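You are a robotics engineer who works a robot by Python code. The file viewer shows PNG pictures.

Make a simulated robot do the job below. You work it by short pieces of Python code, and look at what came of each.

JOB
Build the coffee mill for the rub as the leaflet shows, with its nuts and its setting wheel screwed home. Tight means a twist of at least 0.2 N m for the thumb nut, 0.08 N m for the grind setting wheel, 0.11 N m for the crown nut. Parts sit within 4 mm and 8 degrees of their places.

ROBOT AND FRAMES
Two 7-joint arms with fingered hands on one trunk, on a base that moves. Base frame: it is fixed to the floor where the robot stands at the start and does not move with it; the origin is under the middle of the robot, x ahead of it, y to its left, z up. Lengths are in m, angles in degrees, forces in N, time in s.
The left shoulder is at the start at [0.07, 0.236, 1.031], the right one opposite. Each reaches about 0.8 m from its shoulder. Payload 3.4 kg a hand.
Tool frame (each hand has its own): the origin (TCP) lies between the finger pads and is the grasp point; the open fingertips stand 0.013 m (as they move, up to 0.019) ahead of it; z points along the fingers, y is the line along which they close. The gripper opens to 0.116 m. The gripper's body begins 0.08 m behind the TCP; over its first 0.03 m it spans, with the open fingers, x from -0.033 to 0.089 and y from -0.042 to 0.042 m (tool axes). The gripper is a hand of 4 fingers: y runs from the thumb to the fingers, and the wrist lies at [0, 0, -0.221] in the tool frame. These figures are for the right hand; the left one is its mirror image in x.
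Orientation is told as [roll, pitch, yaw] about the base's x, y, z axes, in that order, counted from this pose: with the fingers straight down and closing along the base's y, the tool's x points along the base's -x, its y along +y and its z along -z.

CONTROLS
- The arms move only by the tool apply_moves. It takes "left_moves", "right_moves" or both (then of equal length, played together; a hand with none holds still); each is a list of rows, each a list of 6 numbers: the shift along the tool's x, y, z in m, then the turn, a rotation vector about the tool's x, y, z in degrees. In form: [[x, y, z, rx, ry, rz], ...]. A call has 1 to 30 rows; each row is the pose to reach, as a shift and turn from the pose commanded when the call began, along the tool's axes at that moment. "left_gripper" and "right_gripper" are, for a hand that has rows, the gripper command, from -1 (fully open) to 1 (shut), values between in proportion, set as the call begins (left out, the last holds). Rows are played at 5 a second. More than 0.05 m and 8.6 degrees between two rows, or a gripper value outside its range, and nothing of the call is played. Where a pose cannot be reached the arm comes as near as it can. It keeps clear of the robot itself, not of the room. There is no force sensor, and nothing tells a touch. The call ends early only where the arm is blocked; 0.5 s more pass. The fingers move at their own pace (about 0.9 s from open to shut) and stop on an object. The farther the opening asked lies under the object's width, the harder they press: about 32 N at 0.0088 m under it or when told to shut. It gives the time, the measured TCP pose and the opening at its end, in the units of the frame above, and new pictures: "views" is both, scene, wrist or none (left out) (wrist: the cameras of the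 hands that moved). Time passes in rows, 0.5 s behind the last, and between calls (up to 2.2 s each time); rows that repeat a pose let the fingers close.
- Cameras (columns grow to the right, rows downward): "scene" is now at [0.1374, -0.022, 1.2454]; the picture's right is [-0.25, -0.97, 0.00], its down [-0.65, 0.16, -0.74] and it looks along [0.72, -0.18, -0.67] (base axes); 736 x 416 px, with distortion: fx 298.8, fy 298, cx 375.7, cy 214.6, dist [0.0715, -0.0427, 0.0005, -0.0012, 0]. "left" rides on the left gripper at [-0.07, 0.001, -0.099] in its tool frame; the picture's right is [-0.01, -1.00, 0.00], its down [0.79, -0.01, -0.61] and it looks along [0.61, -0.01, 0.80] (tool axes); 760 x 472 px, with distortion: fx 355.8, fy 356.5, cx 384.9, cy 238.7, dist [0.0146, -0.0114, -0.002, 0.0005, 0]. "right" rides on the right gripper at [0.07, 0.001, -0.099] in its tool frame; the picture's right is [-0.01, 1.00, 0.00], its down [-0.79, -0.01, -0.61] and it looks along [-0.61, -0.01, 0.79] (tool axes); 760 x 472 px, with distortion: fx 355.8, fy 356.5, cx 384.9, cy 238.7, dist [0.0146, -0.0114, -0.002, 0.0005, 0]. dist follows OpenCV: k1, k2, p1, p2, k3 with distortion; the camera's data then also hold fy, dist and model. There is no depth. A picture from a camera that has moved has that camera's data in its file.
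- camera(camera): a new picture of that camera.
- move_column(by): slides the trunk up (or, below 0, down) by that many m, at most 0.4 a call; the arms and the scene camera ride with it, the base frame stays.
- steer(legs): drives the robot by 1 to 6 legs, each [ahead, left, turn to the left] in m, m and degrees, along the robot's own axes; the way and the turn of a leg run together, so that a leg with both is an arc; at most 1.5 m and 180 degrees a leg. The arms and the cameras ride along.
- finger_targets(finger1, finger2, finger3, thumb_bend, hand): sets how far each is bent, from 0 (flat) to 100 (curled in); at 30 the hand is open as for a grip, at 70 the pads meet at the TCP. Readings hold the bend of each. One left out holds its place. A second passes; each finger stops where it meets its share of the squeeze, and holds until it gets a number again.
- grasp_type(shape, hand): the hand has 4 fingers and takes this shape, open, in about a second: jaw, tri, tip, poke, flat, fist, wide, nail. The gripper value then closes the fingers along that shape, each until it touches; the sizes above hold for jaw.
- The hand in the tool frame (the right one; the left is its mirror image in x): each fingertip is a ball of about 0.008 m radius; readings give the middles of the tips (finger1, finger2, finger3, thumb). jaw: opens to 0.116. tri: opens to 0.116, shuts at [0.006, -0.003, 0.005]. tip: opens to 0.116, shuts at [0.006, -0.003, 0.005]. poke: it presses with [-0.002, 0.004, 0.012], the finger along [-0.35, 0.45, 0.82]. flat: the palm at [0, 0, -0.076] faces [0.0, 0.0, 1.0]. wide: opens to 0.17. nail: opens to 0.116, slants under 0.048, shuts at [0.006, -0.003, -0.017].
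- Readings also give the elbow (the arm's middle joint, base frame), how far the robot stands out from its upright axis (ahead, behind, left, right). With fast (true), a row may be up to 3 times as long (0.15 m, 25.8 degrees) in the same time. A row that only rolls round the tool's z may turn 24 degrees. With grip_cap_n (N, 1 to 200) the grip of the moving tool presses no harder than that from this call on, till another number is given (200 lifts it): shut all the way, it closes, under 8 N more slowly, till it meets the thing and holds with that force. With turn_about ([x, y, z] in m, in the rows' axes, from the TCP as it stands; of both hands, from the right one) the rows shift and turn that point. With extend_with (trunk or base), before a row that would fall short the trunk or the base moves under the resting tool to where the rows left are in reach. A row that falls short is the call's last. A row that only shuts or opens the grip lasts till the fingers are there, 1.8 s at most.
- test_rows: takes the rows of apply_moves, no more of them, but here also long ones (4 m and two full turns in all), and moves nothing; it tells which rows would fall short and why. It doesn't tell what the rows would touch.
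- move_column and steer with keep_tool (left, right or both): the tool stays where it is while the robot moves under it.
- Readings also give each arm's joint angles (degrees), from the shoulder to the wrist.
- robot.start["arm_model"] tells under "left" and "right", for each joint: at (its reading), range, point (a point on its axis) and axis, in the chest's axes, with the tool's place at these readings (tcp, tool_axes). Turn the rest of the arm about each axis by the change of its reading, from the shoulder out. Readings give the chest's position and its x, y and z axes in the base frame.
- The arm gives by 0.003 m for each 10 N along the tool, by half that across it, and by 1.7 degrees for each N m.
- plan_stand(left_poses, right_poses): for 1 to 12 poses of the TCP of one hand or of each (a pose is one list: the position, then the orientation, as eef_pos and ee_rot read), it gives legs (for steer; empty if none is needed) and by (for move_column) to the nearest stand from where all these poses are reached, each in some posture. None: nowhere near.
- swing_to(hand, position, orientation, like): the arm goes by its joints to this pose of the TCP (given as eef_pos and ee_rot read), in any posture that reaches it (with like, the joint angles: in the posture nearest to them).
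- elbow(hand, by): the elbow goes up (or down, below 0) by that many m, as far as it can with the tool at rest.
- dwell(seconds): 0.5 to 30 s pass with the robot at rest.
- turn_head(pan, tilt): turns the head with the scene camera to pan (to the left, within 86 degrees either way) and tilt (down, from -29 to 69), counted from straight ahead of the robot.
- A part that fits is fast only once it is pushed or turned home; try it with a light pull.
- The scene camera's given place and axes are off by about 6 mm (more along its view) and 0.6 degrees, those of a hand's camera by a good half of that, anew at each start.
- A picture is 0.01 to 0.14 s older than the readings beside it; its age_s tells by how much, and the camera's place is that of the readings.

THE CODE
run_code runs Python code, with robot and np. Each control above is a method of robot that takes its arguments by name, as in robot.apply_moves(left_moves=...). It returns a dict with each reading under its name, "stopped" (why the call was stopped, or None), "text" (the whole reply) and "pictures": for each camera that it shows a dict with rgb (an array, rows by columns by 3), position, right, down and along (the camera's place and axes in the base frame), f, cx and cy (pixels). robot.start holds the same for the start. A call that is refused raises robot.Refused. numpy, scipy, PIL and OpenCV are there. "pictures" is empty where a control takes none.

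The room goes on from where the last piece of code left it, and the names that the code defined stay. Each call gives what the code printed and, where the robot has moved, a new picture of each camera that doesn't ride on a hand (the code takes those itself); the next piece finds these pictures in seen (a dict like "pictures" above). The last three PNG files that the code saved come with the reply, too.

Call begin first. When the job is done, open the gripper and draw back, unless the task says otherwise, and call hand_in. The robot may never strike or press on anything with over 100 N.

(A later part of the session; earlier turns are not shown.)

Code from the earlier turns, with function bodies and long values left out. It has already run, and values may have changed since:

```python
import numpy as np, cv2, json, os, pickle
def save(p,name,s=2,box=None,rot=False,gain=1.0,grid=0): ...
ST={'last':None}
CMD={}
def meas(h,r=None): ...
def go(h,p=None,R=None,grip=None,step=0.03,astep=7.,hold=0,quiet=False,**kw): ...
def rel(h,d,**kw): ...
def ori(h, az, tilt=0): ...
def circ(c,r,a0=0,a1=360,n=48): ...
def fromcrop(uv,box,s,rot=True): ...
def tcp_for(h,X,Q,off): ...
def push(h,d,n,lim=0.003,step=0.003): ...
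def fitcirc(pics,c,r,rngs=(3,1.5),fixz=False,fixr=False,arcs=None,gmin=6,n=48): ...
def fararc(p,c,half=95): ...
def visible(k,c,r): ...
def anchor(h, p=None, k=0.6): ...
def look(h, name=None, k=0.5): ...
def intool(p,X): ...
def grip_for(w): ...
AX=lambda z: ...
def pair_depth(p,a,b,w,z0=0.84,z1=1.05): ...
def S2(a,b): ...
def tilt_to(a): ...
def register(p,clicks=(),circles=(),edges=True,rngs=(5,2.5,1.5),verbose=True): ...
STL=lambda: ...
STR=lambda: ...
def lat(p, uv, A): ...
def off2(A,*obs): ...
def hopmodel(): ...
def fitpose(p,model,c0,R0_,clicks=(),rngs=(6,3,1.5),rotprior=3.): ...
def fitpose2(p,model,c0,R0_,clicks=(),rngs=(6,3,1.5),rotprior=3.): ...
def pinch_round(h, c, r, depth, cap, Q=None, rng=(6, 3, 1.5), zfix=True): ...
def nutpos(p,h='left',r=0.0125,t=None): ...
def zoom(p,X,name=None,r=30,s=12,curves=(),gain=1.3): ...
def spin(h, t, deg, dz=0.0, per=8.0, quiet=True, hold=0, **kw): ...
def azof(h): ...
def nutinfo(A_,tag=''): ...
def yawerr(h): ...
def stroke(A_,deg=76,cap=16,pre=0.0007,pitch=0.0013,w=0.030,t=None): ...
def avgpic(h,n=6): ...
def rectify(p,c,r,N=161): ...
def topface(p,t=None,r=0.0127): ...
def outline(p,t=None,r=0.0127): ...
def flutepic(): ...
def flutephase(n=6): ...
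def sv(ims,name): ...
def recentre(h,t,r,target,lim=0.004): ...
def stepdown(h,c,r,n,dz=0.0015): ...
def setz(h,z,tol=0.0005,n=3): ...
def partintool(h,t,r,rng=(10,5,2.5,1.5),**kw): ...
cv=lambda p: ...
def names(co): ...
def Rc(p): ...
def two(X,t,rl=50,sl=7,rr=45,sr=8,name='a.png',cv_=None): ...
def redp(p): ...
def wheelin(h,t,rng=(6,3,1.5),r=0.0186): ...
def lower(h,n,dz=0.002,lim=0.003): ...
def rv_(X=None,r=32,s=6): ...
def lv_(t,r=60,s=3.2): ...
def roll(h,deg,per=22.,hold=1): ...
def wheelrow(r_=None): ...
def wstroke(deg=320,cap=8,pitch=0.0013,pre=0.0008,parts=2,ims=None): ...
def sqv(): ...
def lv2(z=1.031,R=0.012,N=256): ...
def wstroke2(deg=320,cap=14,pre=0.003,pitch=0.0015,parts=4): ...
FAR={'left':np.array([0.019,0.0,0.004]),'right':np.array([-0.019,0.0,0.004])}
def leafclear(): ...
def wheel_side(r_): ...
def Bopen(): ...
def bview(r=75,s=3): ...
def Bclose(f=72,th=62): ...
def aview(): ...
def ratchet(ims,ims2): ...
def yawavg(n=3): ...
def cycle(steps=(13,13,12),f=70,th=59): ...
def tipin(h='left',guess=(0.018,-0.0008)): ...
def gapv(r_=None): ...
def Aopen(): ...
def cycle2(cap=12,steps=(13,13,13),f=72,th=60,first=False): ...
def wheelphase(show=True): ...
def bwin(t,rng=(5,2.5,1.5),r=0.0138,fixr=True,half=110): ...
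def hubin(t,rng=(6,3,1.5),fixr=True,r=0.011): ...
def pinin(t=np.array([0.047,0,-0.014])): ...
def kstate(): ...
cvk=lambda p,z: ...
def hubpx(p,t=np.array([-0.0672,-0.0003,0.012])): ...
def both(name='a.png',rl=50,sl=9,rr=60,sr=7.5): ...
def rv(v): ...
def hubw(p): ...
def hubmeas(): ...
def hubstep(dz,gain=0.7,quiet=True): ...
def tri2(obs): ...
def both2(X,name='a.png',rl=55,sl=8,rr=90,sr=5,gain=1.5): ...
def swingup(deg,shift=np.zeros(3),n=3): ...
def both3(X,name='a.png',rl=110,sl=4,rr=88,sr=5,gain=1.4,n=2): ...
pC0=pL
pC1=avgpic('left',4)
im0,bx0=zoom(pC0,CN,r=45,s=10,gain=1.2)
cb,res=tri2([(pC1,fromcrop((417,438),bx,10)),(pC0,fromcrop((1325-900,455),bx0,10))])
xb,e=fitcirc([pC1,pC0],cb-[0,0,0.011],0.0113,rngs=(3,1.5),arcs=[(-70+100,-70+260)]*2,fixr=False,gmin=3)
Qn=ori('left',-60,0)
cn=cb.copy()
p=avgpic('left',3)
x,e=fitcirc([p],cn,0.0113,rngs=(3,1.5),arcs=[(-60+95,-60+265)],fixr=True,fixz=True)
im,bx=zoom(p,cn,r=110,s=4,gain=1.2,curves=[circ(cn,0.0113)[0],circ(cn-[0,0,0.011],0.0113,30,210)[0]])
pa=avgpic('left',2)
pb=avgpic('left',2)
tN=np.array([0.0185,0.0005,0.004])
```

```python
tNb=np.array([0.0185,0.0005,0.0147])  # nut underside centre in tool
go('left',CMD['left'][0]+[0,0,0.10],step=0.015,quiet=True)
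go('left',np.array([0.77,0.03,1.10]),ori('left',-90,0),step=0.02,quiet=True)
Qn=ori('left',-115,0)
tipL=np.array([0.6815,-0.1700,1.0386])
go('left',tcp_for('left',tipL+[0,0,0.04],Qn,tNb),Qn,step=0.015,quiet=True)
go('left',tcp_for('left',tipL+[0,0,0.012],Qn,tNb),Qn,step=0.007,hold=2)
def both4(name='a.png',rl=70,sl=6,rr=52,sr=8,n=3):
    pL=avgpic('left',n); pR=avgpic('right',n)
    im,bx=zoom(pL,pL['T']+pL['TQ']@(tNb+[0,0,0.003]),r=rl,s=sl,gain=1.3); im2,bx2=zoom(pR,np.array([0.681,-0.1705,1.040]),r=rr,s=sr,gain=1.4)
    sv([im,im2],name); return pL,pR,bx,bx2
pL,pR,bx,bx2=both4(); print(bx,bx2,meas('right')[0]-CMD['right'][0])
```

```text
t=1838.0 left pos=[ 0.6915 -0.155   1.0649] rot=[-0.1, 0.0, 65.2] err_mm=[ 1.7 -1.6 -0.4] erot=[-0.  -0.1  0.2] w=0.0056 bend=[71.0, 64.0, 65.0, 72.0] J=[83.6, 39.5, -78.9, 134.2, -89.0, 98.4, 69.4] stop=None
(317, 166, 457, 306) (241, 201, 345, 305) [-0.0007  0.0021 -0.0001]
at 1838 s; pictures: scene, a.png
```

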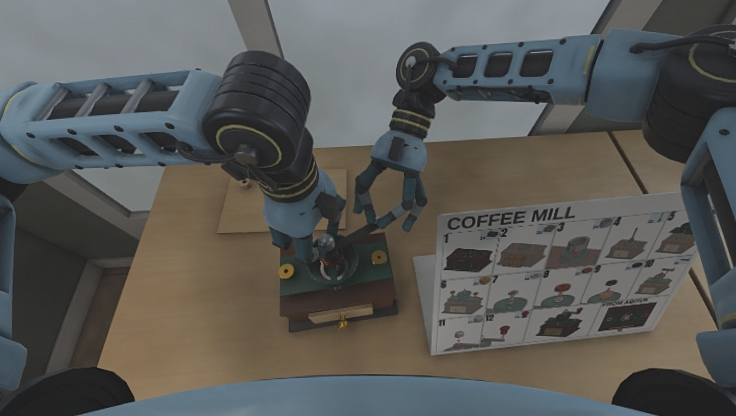

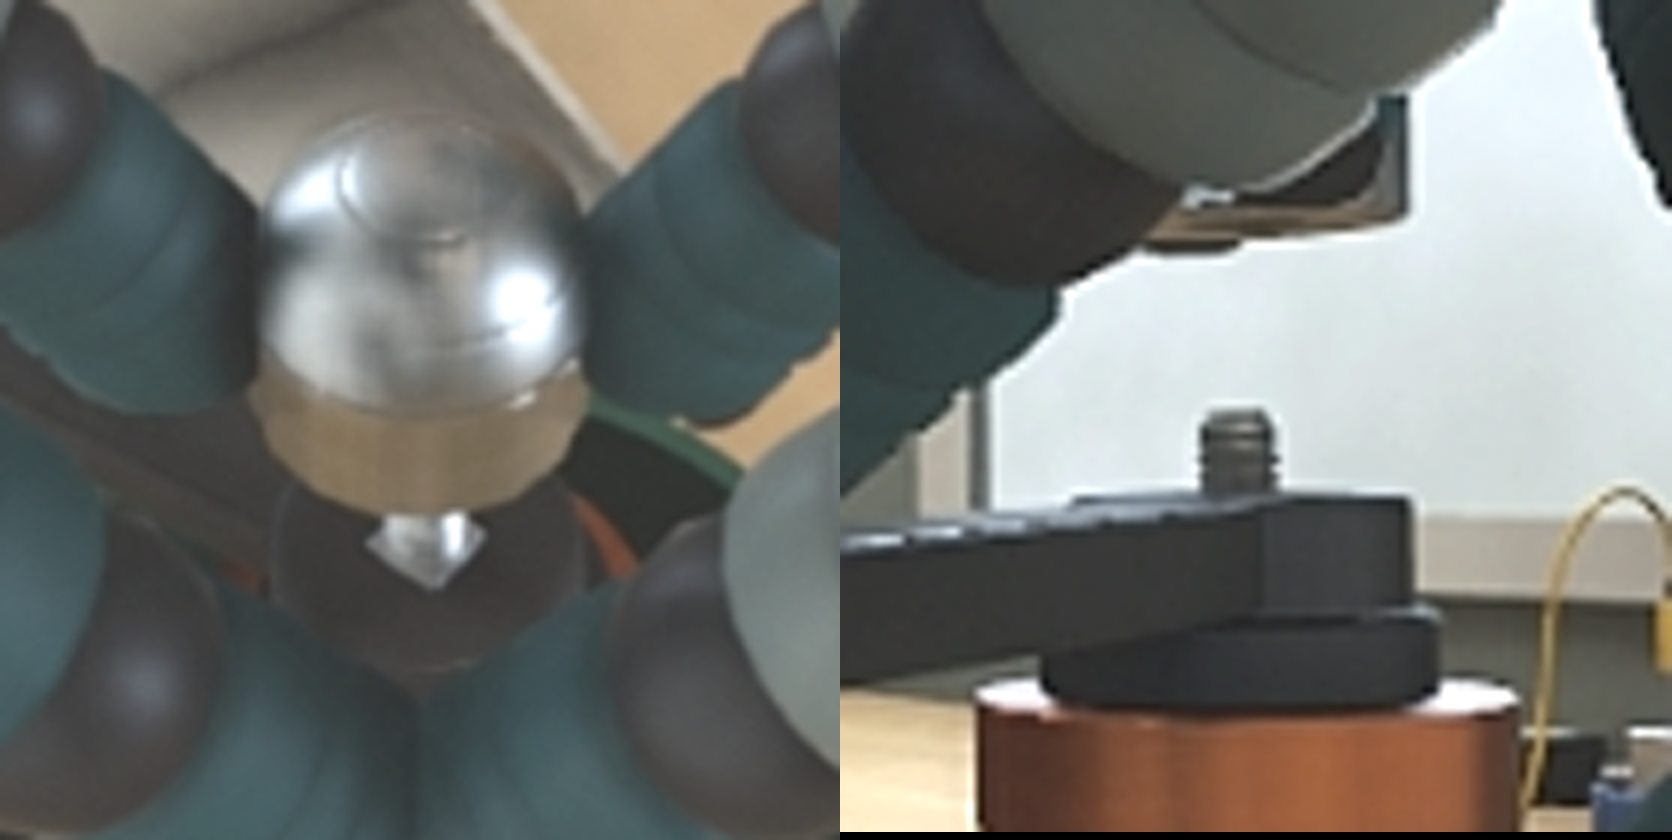

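```python
rel('left',Qn@np.array([0,0.0004,0])+[0,0,-0.009],hold=2,step=0.005)
pL,pR,bx,bx2=both4(); print(bx,bx2,pR['position'])
```

```text
t=1838.9 left pos=[ 0.6909 -0.1552  1.0569] rot=[-0.1, 0.0, 65.2] err_mm=[ 1.5 -1.9  0.6] erot=[-0.  -0.1  0.2] w=0.0056 bend=[71.0, 64.0, 65.0, 72.0] J=[82.6, 39.6, -80.1, 134.4, -90.8, 97.6, 69.4] stop=None
(317, 166, 457, 306) (241, 201, 345, 305) [ 0.85   -0.2955  1.0359]
at 1839 s; pictures: scene, a.png
```

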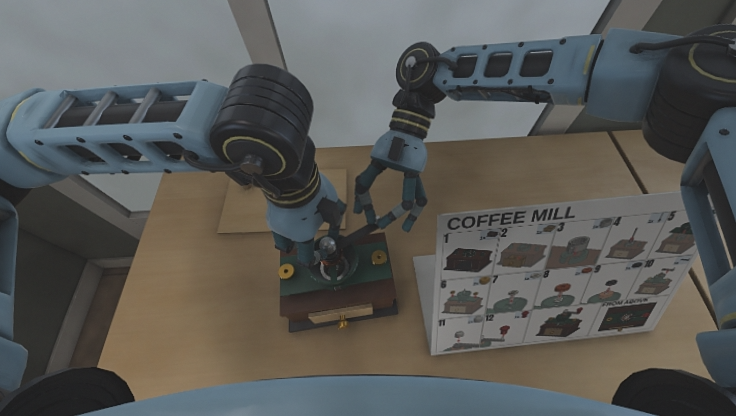

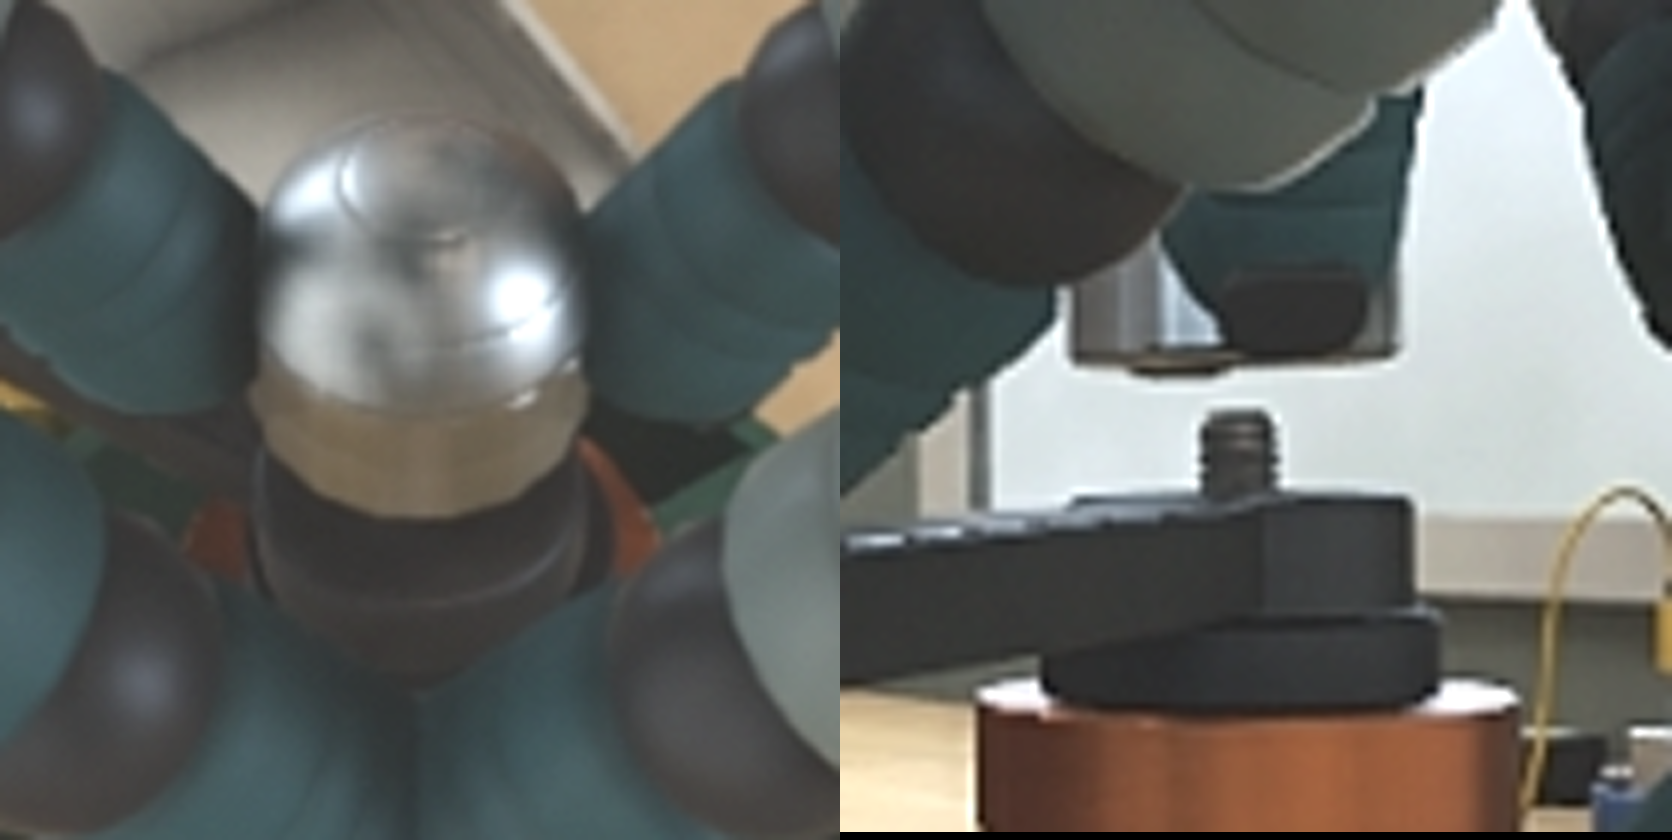

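```python
spin('left',tNb,40,hold=1,quiet=False)
pL,pR,bx,bx2=both4('a.png')
spin('left',tNb,40,hold=1,quiet=False)
pL,pR,bx,bx2=both4('b.png')
```

```text
t=1840.5 left pos=[ 0.6789 -0.1543  1.0551] rot=[-0.2, 0.2, 105.2] err_mm=[ 2.1 -2.5 -1.2] erot=[-0.1 -0.2  0.2] w=0.0056 bend=[71.0, 64.0, 65.0, 72.0] J=[81.5, 39.9, -80.5, 136.9, -91.9, 97.5, 111.2] stop=None
t=1842.1 left pos=[ 0.6669 -0.1612  1.055 ] rot=[0.1, 0.3, 145.4] err_mm=[ 0.6 -2.4 -1.3] erot=[-0.3 -0.2  0.4] w=0.0056 bend=[71.0, 64.0, 65.0, 72.0] J=[80.5, 38.2, -79.9, 138.2, -92.3, 98.1, 154.3] stop=None
at 1842 s; pictures: scene, a.png, b.png
```

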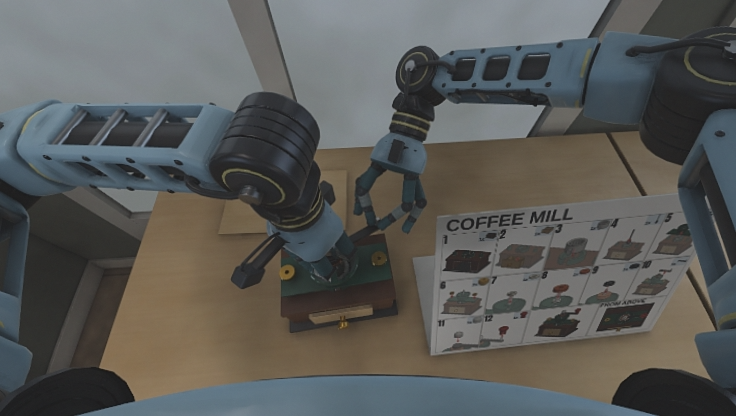

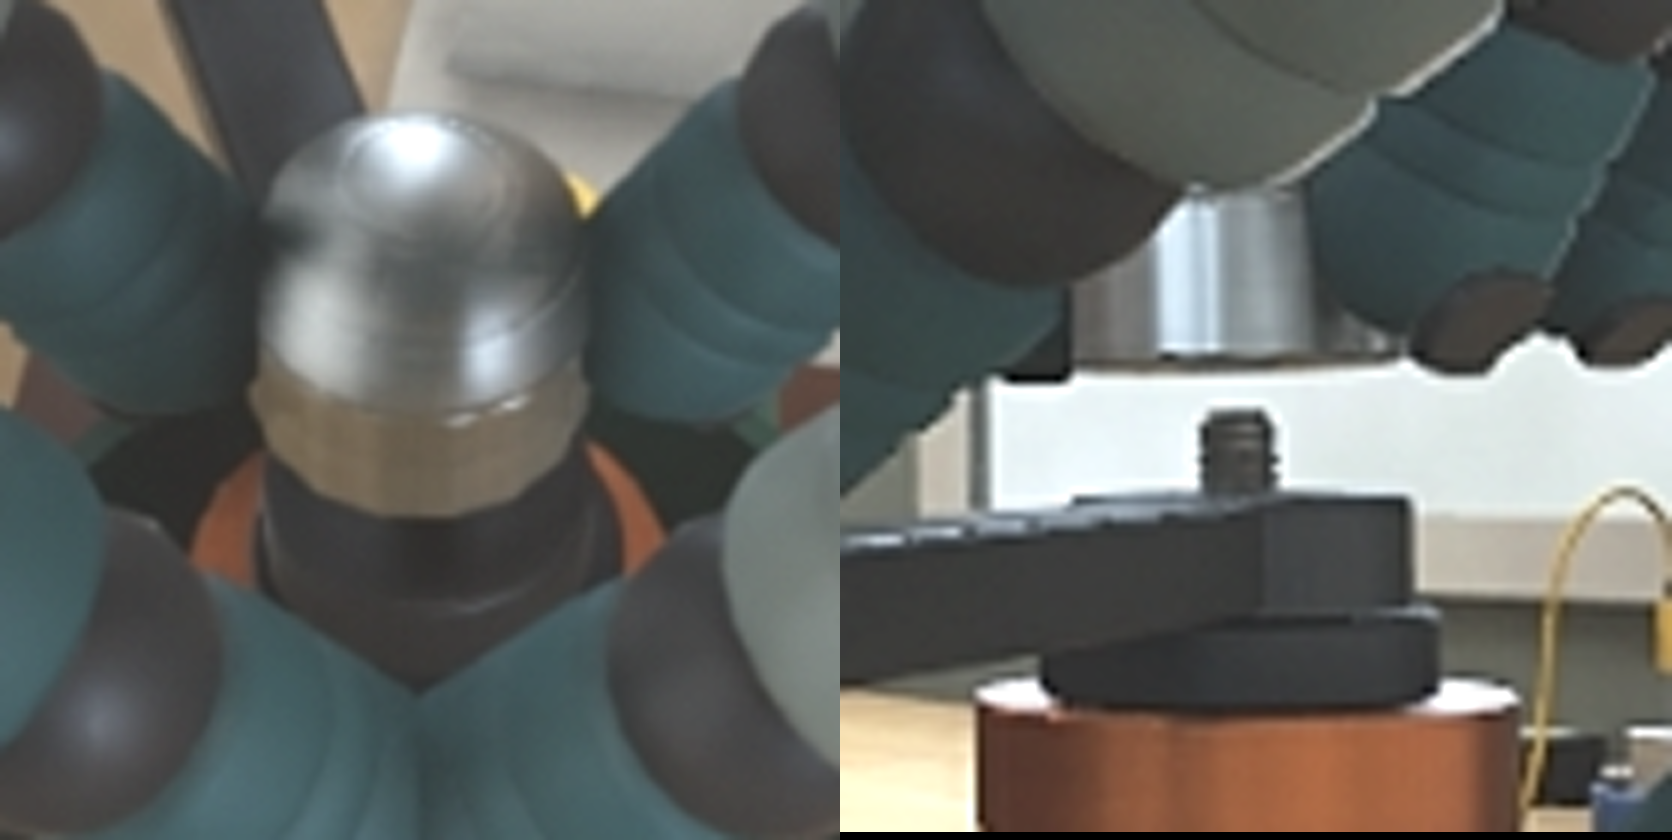

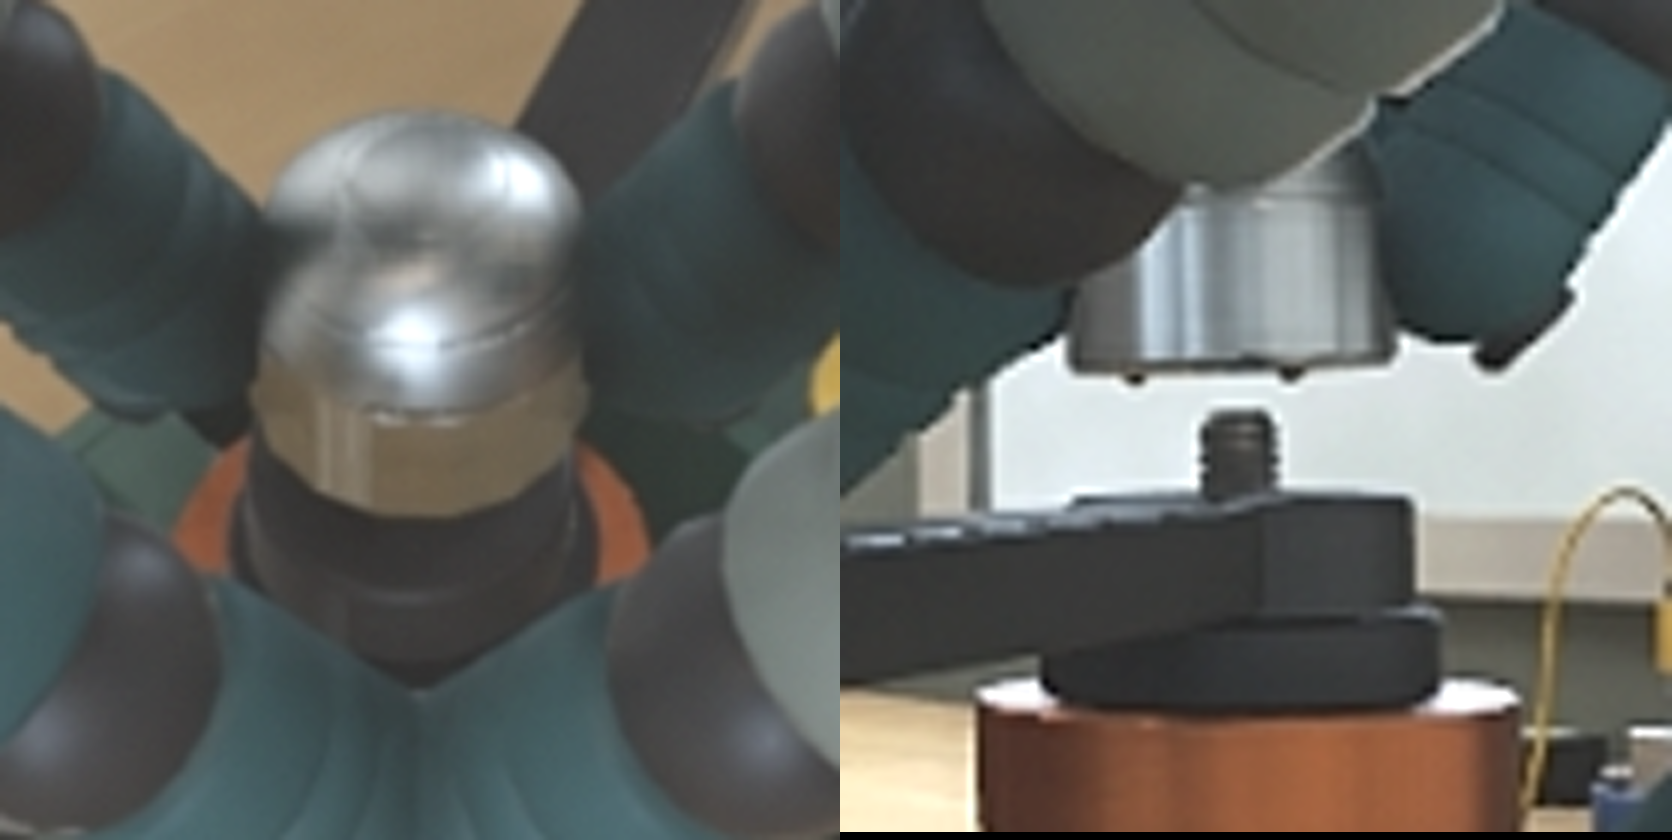

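```python
def nutedge(pR,xs=(1180,1300)):
    # height (px at 8x) of nut's lower edge and of the hub's top in the right view, from the bright gap
    im,_=zoom(pR,np.array([0.681,-0.1705,1.040]),r=52,s=8,gain=1.0); g=im.astype(float).mean(2)
    col=g[:,470:520].mean(1); br=col[200:520]>0.5*(col[200:520].max()+np.median(col[520:580]))
    idx=np.where(br)[0]
    if len(idx)==0: return None
    lo=idx.max(); hi=lo
    while hi-1 in idx: hi-=1
    return hi+200,lo+200,round((lo-hi+1)/13.7,2)
print(nutedge(pR))
rel('left',CMD['left'][1]@np.array([0,-0.0006,0])+[0,0,-0.002],hold=1,quiet=True)
for k in range(5):
    rel('left',[0,0,-0.001],hold=1,quiet=True); q=avgpic('right',2)
    print(CMD['left'][0][2].round(4),((meas('left')[0]-CMD['left'][0])*1000).round(1),nutedge(q))
pL,pR,bx,bx2=both4('a.png')
```

```text
(np.int64(368), np.int64(491), np.float64(9.05))
1.0533 [ 1.8 -3.1 -2.1] (np.int64(408), np.int64(492), np.float64(6.2))
1.0523 [ 2.  -3.  -1.6] (np.int64(415), np.int64(491), np.float64(5.62))
1.0513 [ 1.7 -3.1 -1.2] (np.int64(432), np.int64(492), np.float64(4.45))
1.0503 [ 1.6 -2.7  1.1] (np.int64(433), np.int64(492), np.float64(4.38))
1.0493 [ 2.3 -3.5  0.8] (np.int64(433), np.int64(492), np.float64(4.38))
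at 1846 s; pictures: scene, a.png
```

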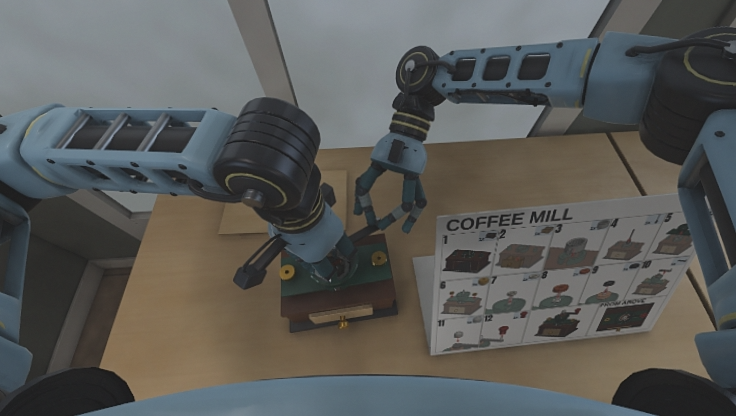

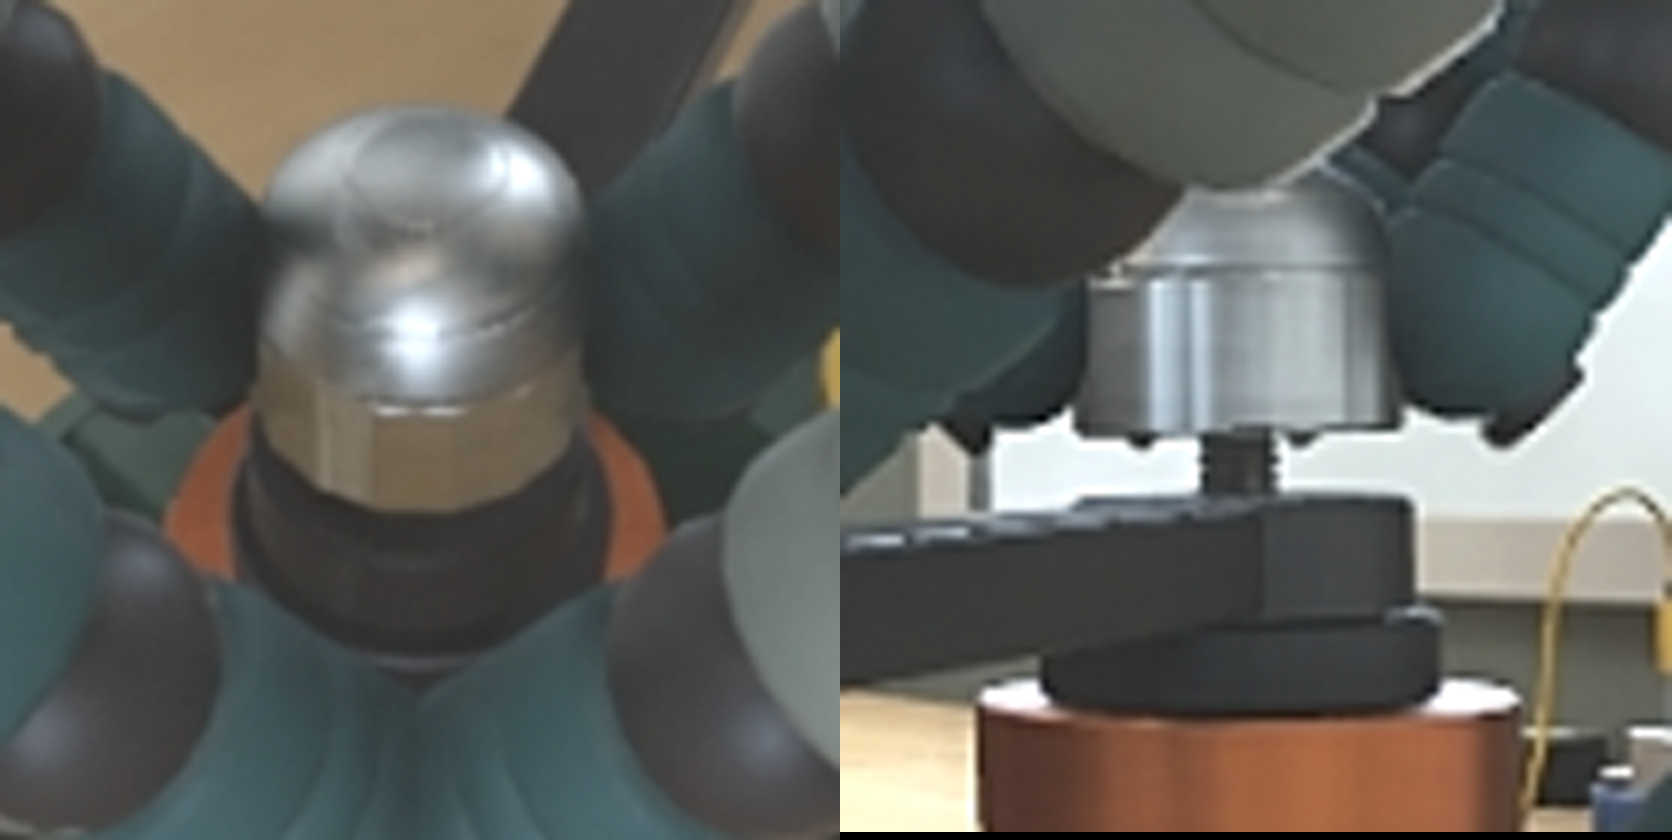

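```python
rel('left',[0,0,0.0004],quiet=True)
spin('left',tNb,-115,dz=-0.0003,hold=1,quiet=False)
pL,pR,bx,bx2=both4('a.png'); print(nutedge(pR),meas('right')[0]-CMD['right'][0])
```

```text
t=1849.9 left pos=[ 0.6992 -0.1638  1.0482] rot=[-0.1, 0.1, 30.5] err_mm=[ 1.4 -3.3 -1.2] erot=[-0.1  0.   0.5] w=0.0057 bend=[71.0, 64.0, 65.0, 72.0] J=[81.9, 38.1, -82.0, 132.0, -93.0, 96.3, 33.4] stop=None
(np.int64(456), np.int64(491), np.float64(2.63)) [-0.001   0.0021 -0.0001]
at 1850 s; pictures: scene, a.png
```

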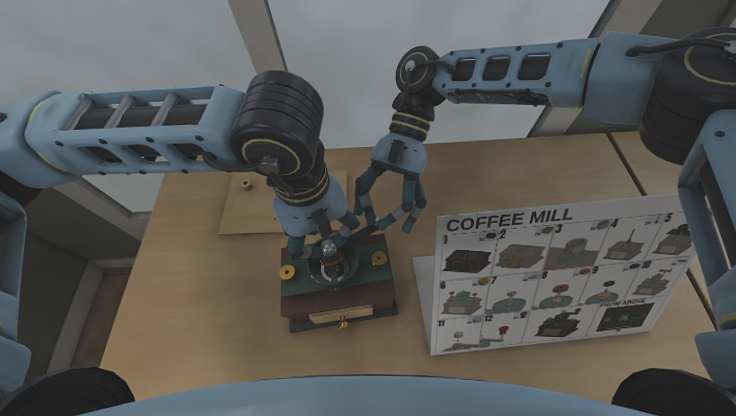

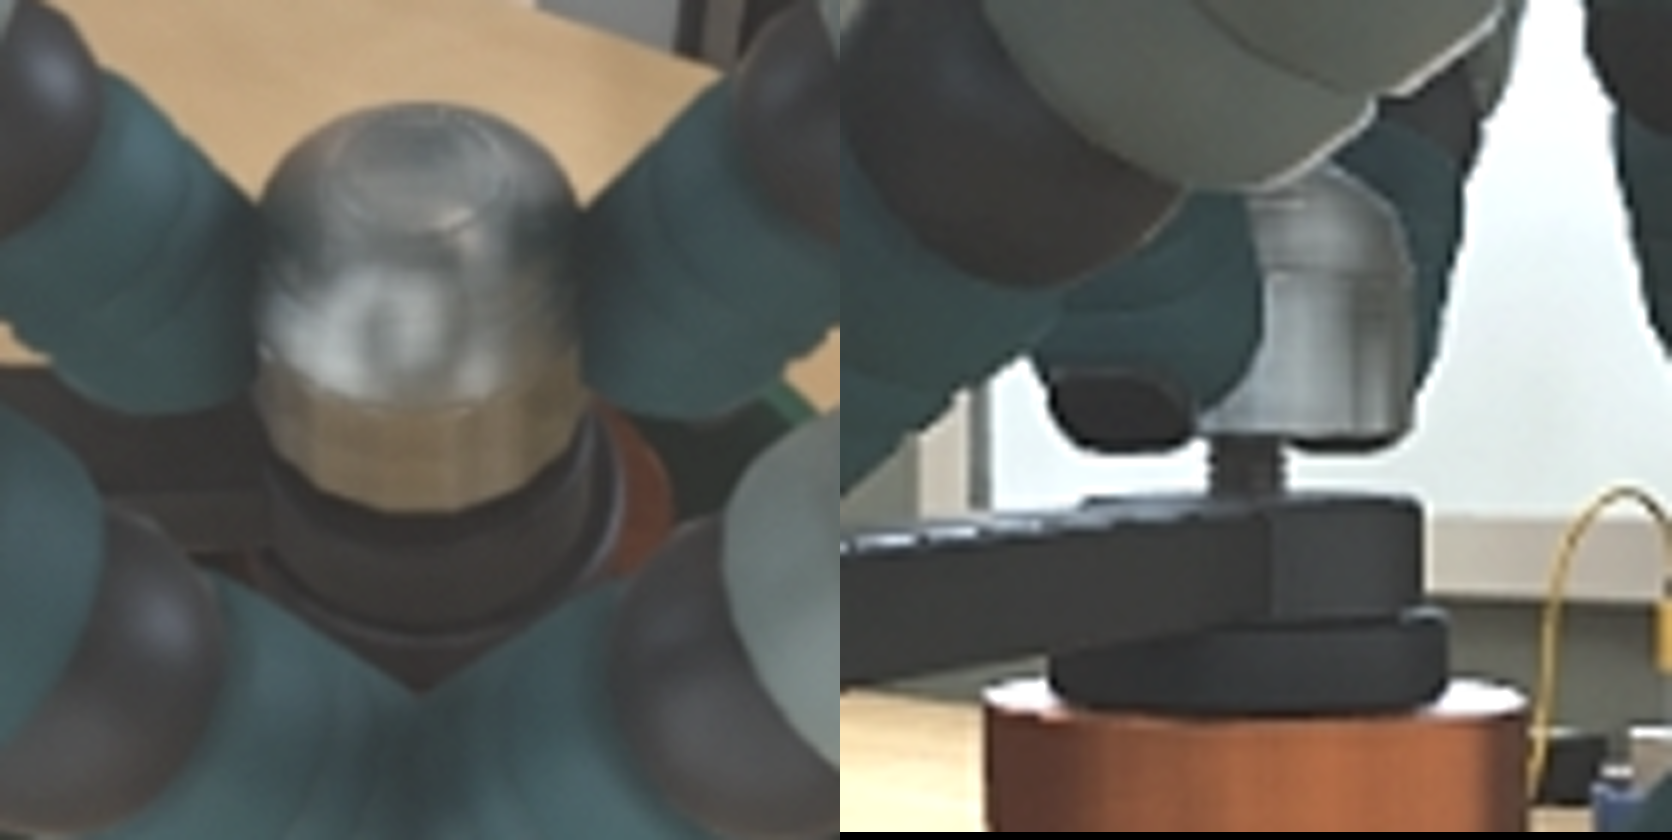

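```python
rel('left',[0,0,0.001],hold=1,quiet=True)
go('left',grip=grip_for(0.031),hold=3)
pL,pR,bx,bx2=both4('a.png')
spin('left',tNb,115,hold=1,quiet=False,per=8)
pL,pR,bx,bx2=both4('b.png'); print(nutedge(pR))
```

```text
t=1852.0 left pos=[ 0.6999 -0.163   1.0503] rot=[-0.2, 0.0, 30.3] err_mm=[ 2.1 -2.5 -0.1] erot=[-0.2 -0.1  0.3] w=0.0319 bend=[59.0, 59.0, 59.0, 59.0] J=[82.0, 38.1, -81.9, 132.0, -92.9, 96.4, 33.5] stop=None
t=1855.6 left pos=[ 0.6673 -0.1599  1.048 ] rot=[-0.1, 0.3, 145.2] err_mm=[ 0.7 -1.6 -2.4] erot=[-0.1 -0.3  0.2] w=0.0319 bend=[59.0, 59.0, 59.0, 59.0] J=[80.2, 38.5, -81.5, 138.4, -93.9, 97.2, 154.0] stop=None
(np.int64(437), np.int64(491), np.float64(4.01))
at 1856 s; pictures: scene, a.png, b.png
```

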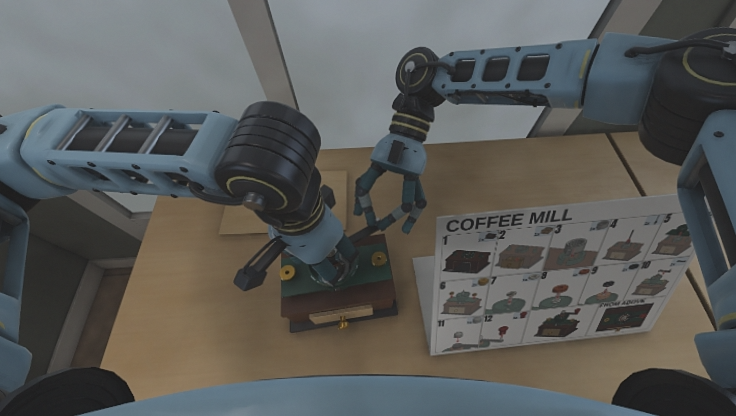

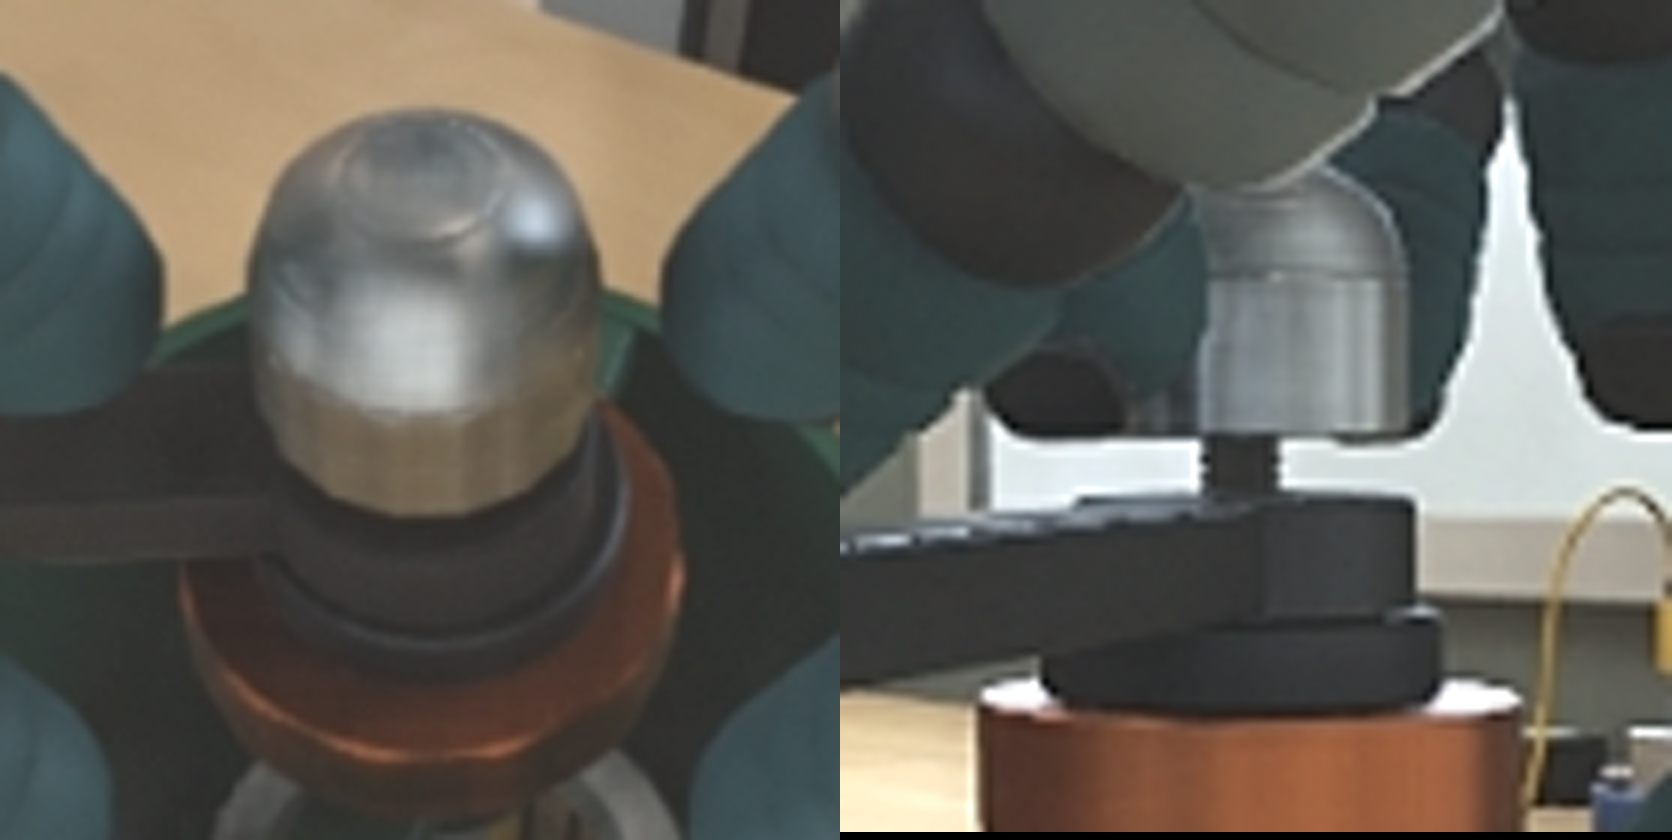

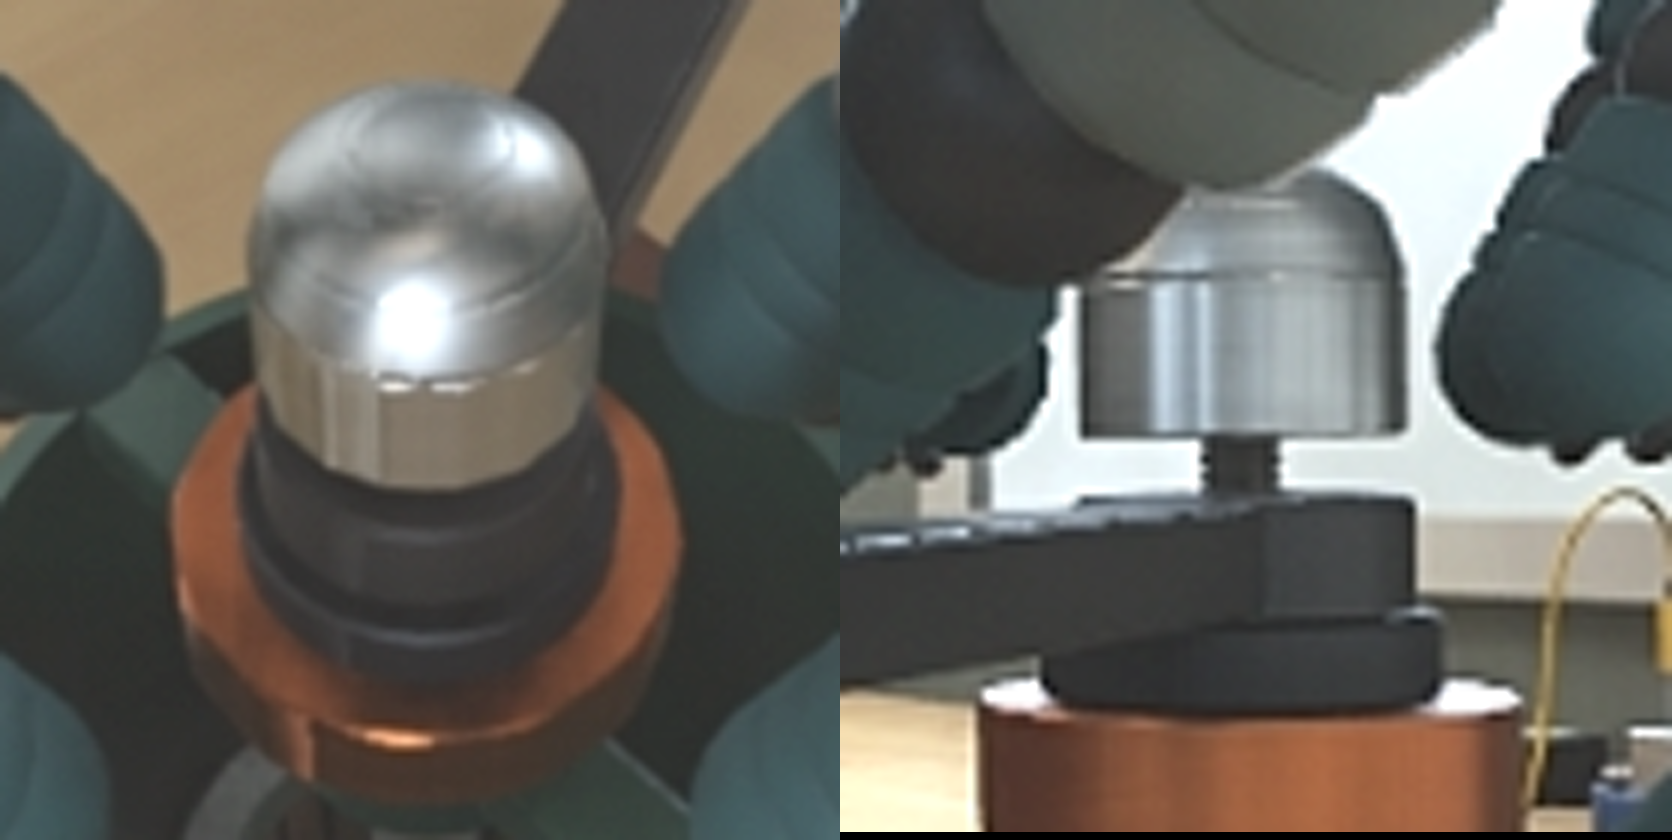

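```python
def cstroke(deg=115,cap=12,pre=0.0006,drop=0.0,w=0.031,back=True):
    go('left',grip=1,hold=2,grip_cap_n=cap,quiet=True)
    spin('left',tNb,-deg,dz=-pre,hold=1)
    y1=yawerr('left')[0]; j1=ST['last']['left_joint angles'][6]; e=(meas('left')[0]-CMD['left'][0])*1000; b=ST['last']['left_bend']
    go('left',grip=grip_for(w),hold=2,quiet=True)
    y0=yawerr('left')[0]; j0=ST['last']['left_joint angles'][6]
    if back: spin('left',tNb,deg,dz=pre-drop,hold=1)
    q=avgpic('right',2)
    print(f'twist {(y1-y0)/1.7:.2f} Nm j7 {j1-j0:.1f}',e.round(1),b,nutedge(q),CMD['left'][0][2].round(4),((meas('right')[0]-CMD['right'][0])*1000).round(1))
for k in range(4): cstroke(drop=0.0001)
pL,pR,bx,bx2=both4('b.png')
```

```text
twist -0.08 Nm j7 0.0 [ 0.3 -2.8 -0.2] [71.0, 64.0, 65.0, 71.0] (np.int64(439), np.int64(491), np.float64(3.87)) 1.0503 [-0.7  2.  -0.1]
twist 0.00 Nm j7 0.0 [ 3.4 -3.4 -0.8] [71.0, 64.0, 65.0, 72.0] (np.int64(292), np.int64(493), np.float64(14.74)) 1.0502 [-0.   0.2 -0.5]
twist -0.04 Nm j7 0.1 [ 2.3 -1.3 -1.2] [71.0, 64.0, 65.0, 70.0] (np.int64(444), np.int64(493), np.float64(3.65)) 1.0501 [-0.1  0.4 -0.6]
twist 0.02 Nm j7 0.0 [ 1.9 -2.4 -1.2] [71.0, 65.0, 64.0, 72.0] (np.int64(453), np.int64(490), np.float64(2.77)) 1.05 [-1.6  2.9 -1.4]
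at 1906 s; pictures: scene, b.png
```

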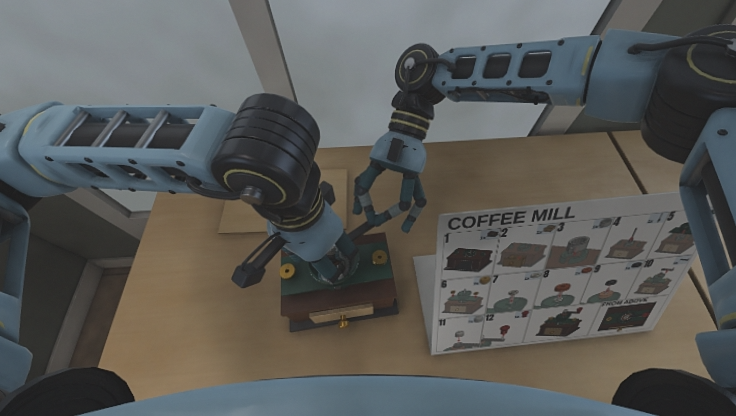

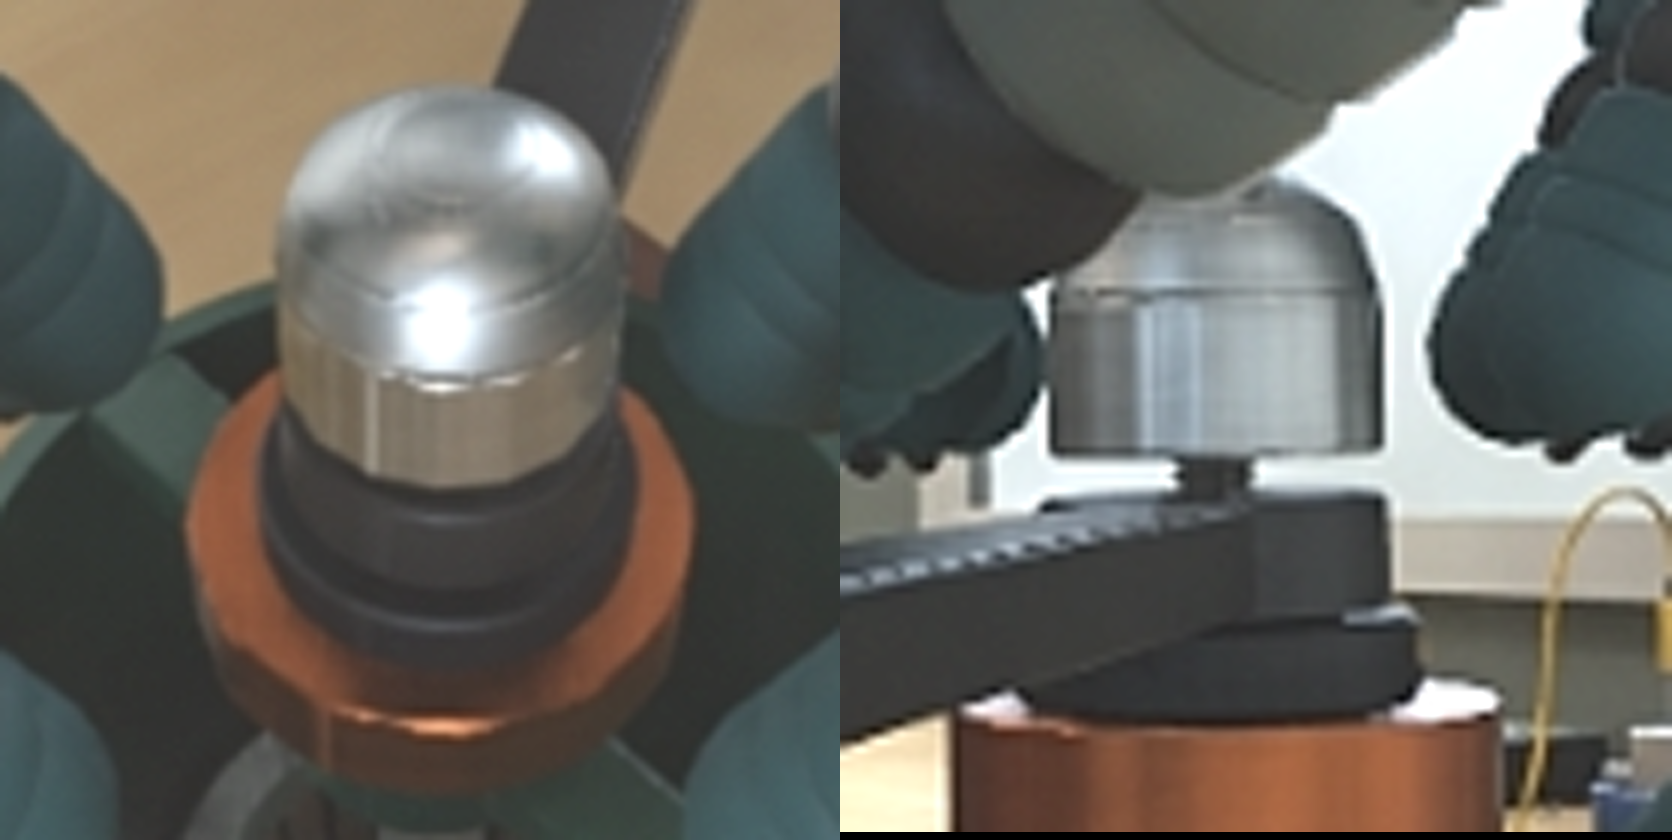

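```python
save(pR,'r.png',rot=True,gain=1.4); save(pL,'l.png',rot=True,gain=1.2); print(ST['last']['right_fingertips'],ST['last']['right_bend']); leafclear(); print(ST['last']['chest position'])
```

```text
[[0.0187, 0.0442, 0.0044], [-0.0193, 0.0018, 0.0021], [-0.0189, -0.0067, 0.0048], [0.019, -0.0439, 0.0051]] [45.0, 73.0, 71.0, 45.0]
elbow [ 0.7228 -0.5364  1.2792] clear [0.175, 0.15, 0.108]
[0.386, -0.2405, 1.2638]
at 1906 s; pictures: r.png, l.png
```

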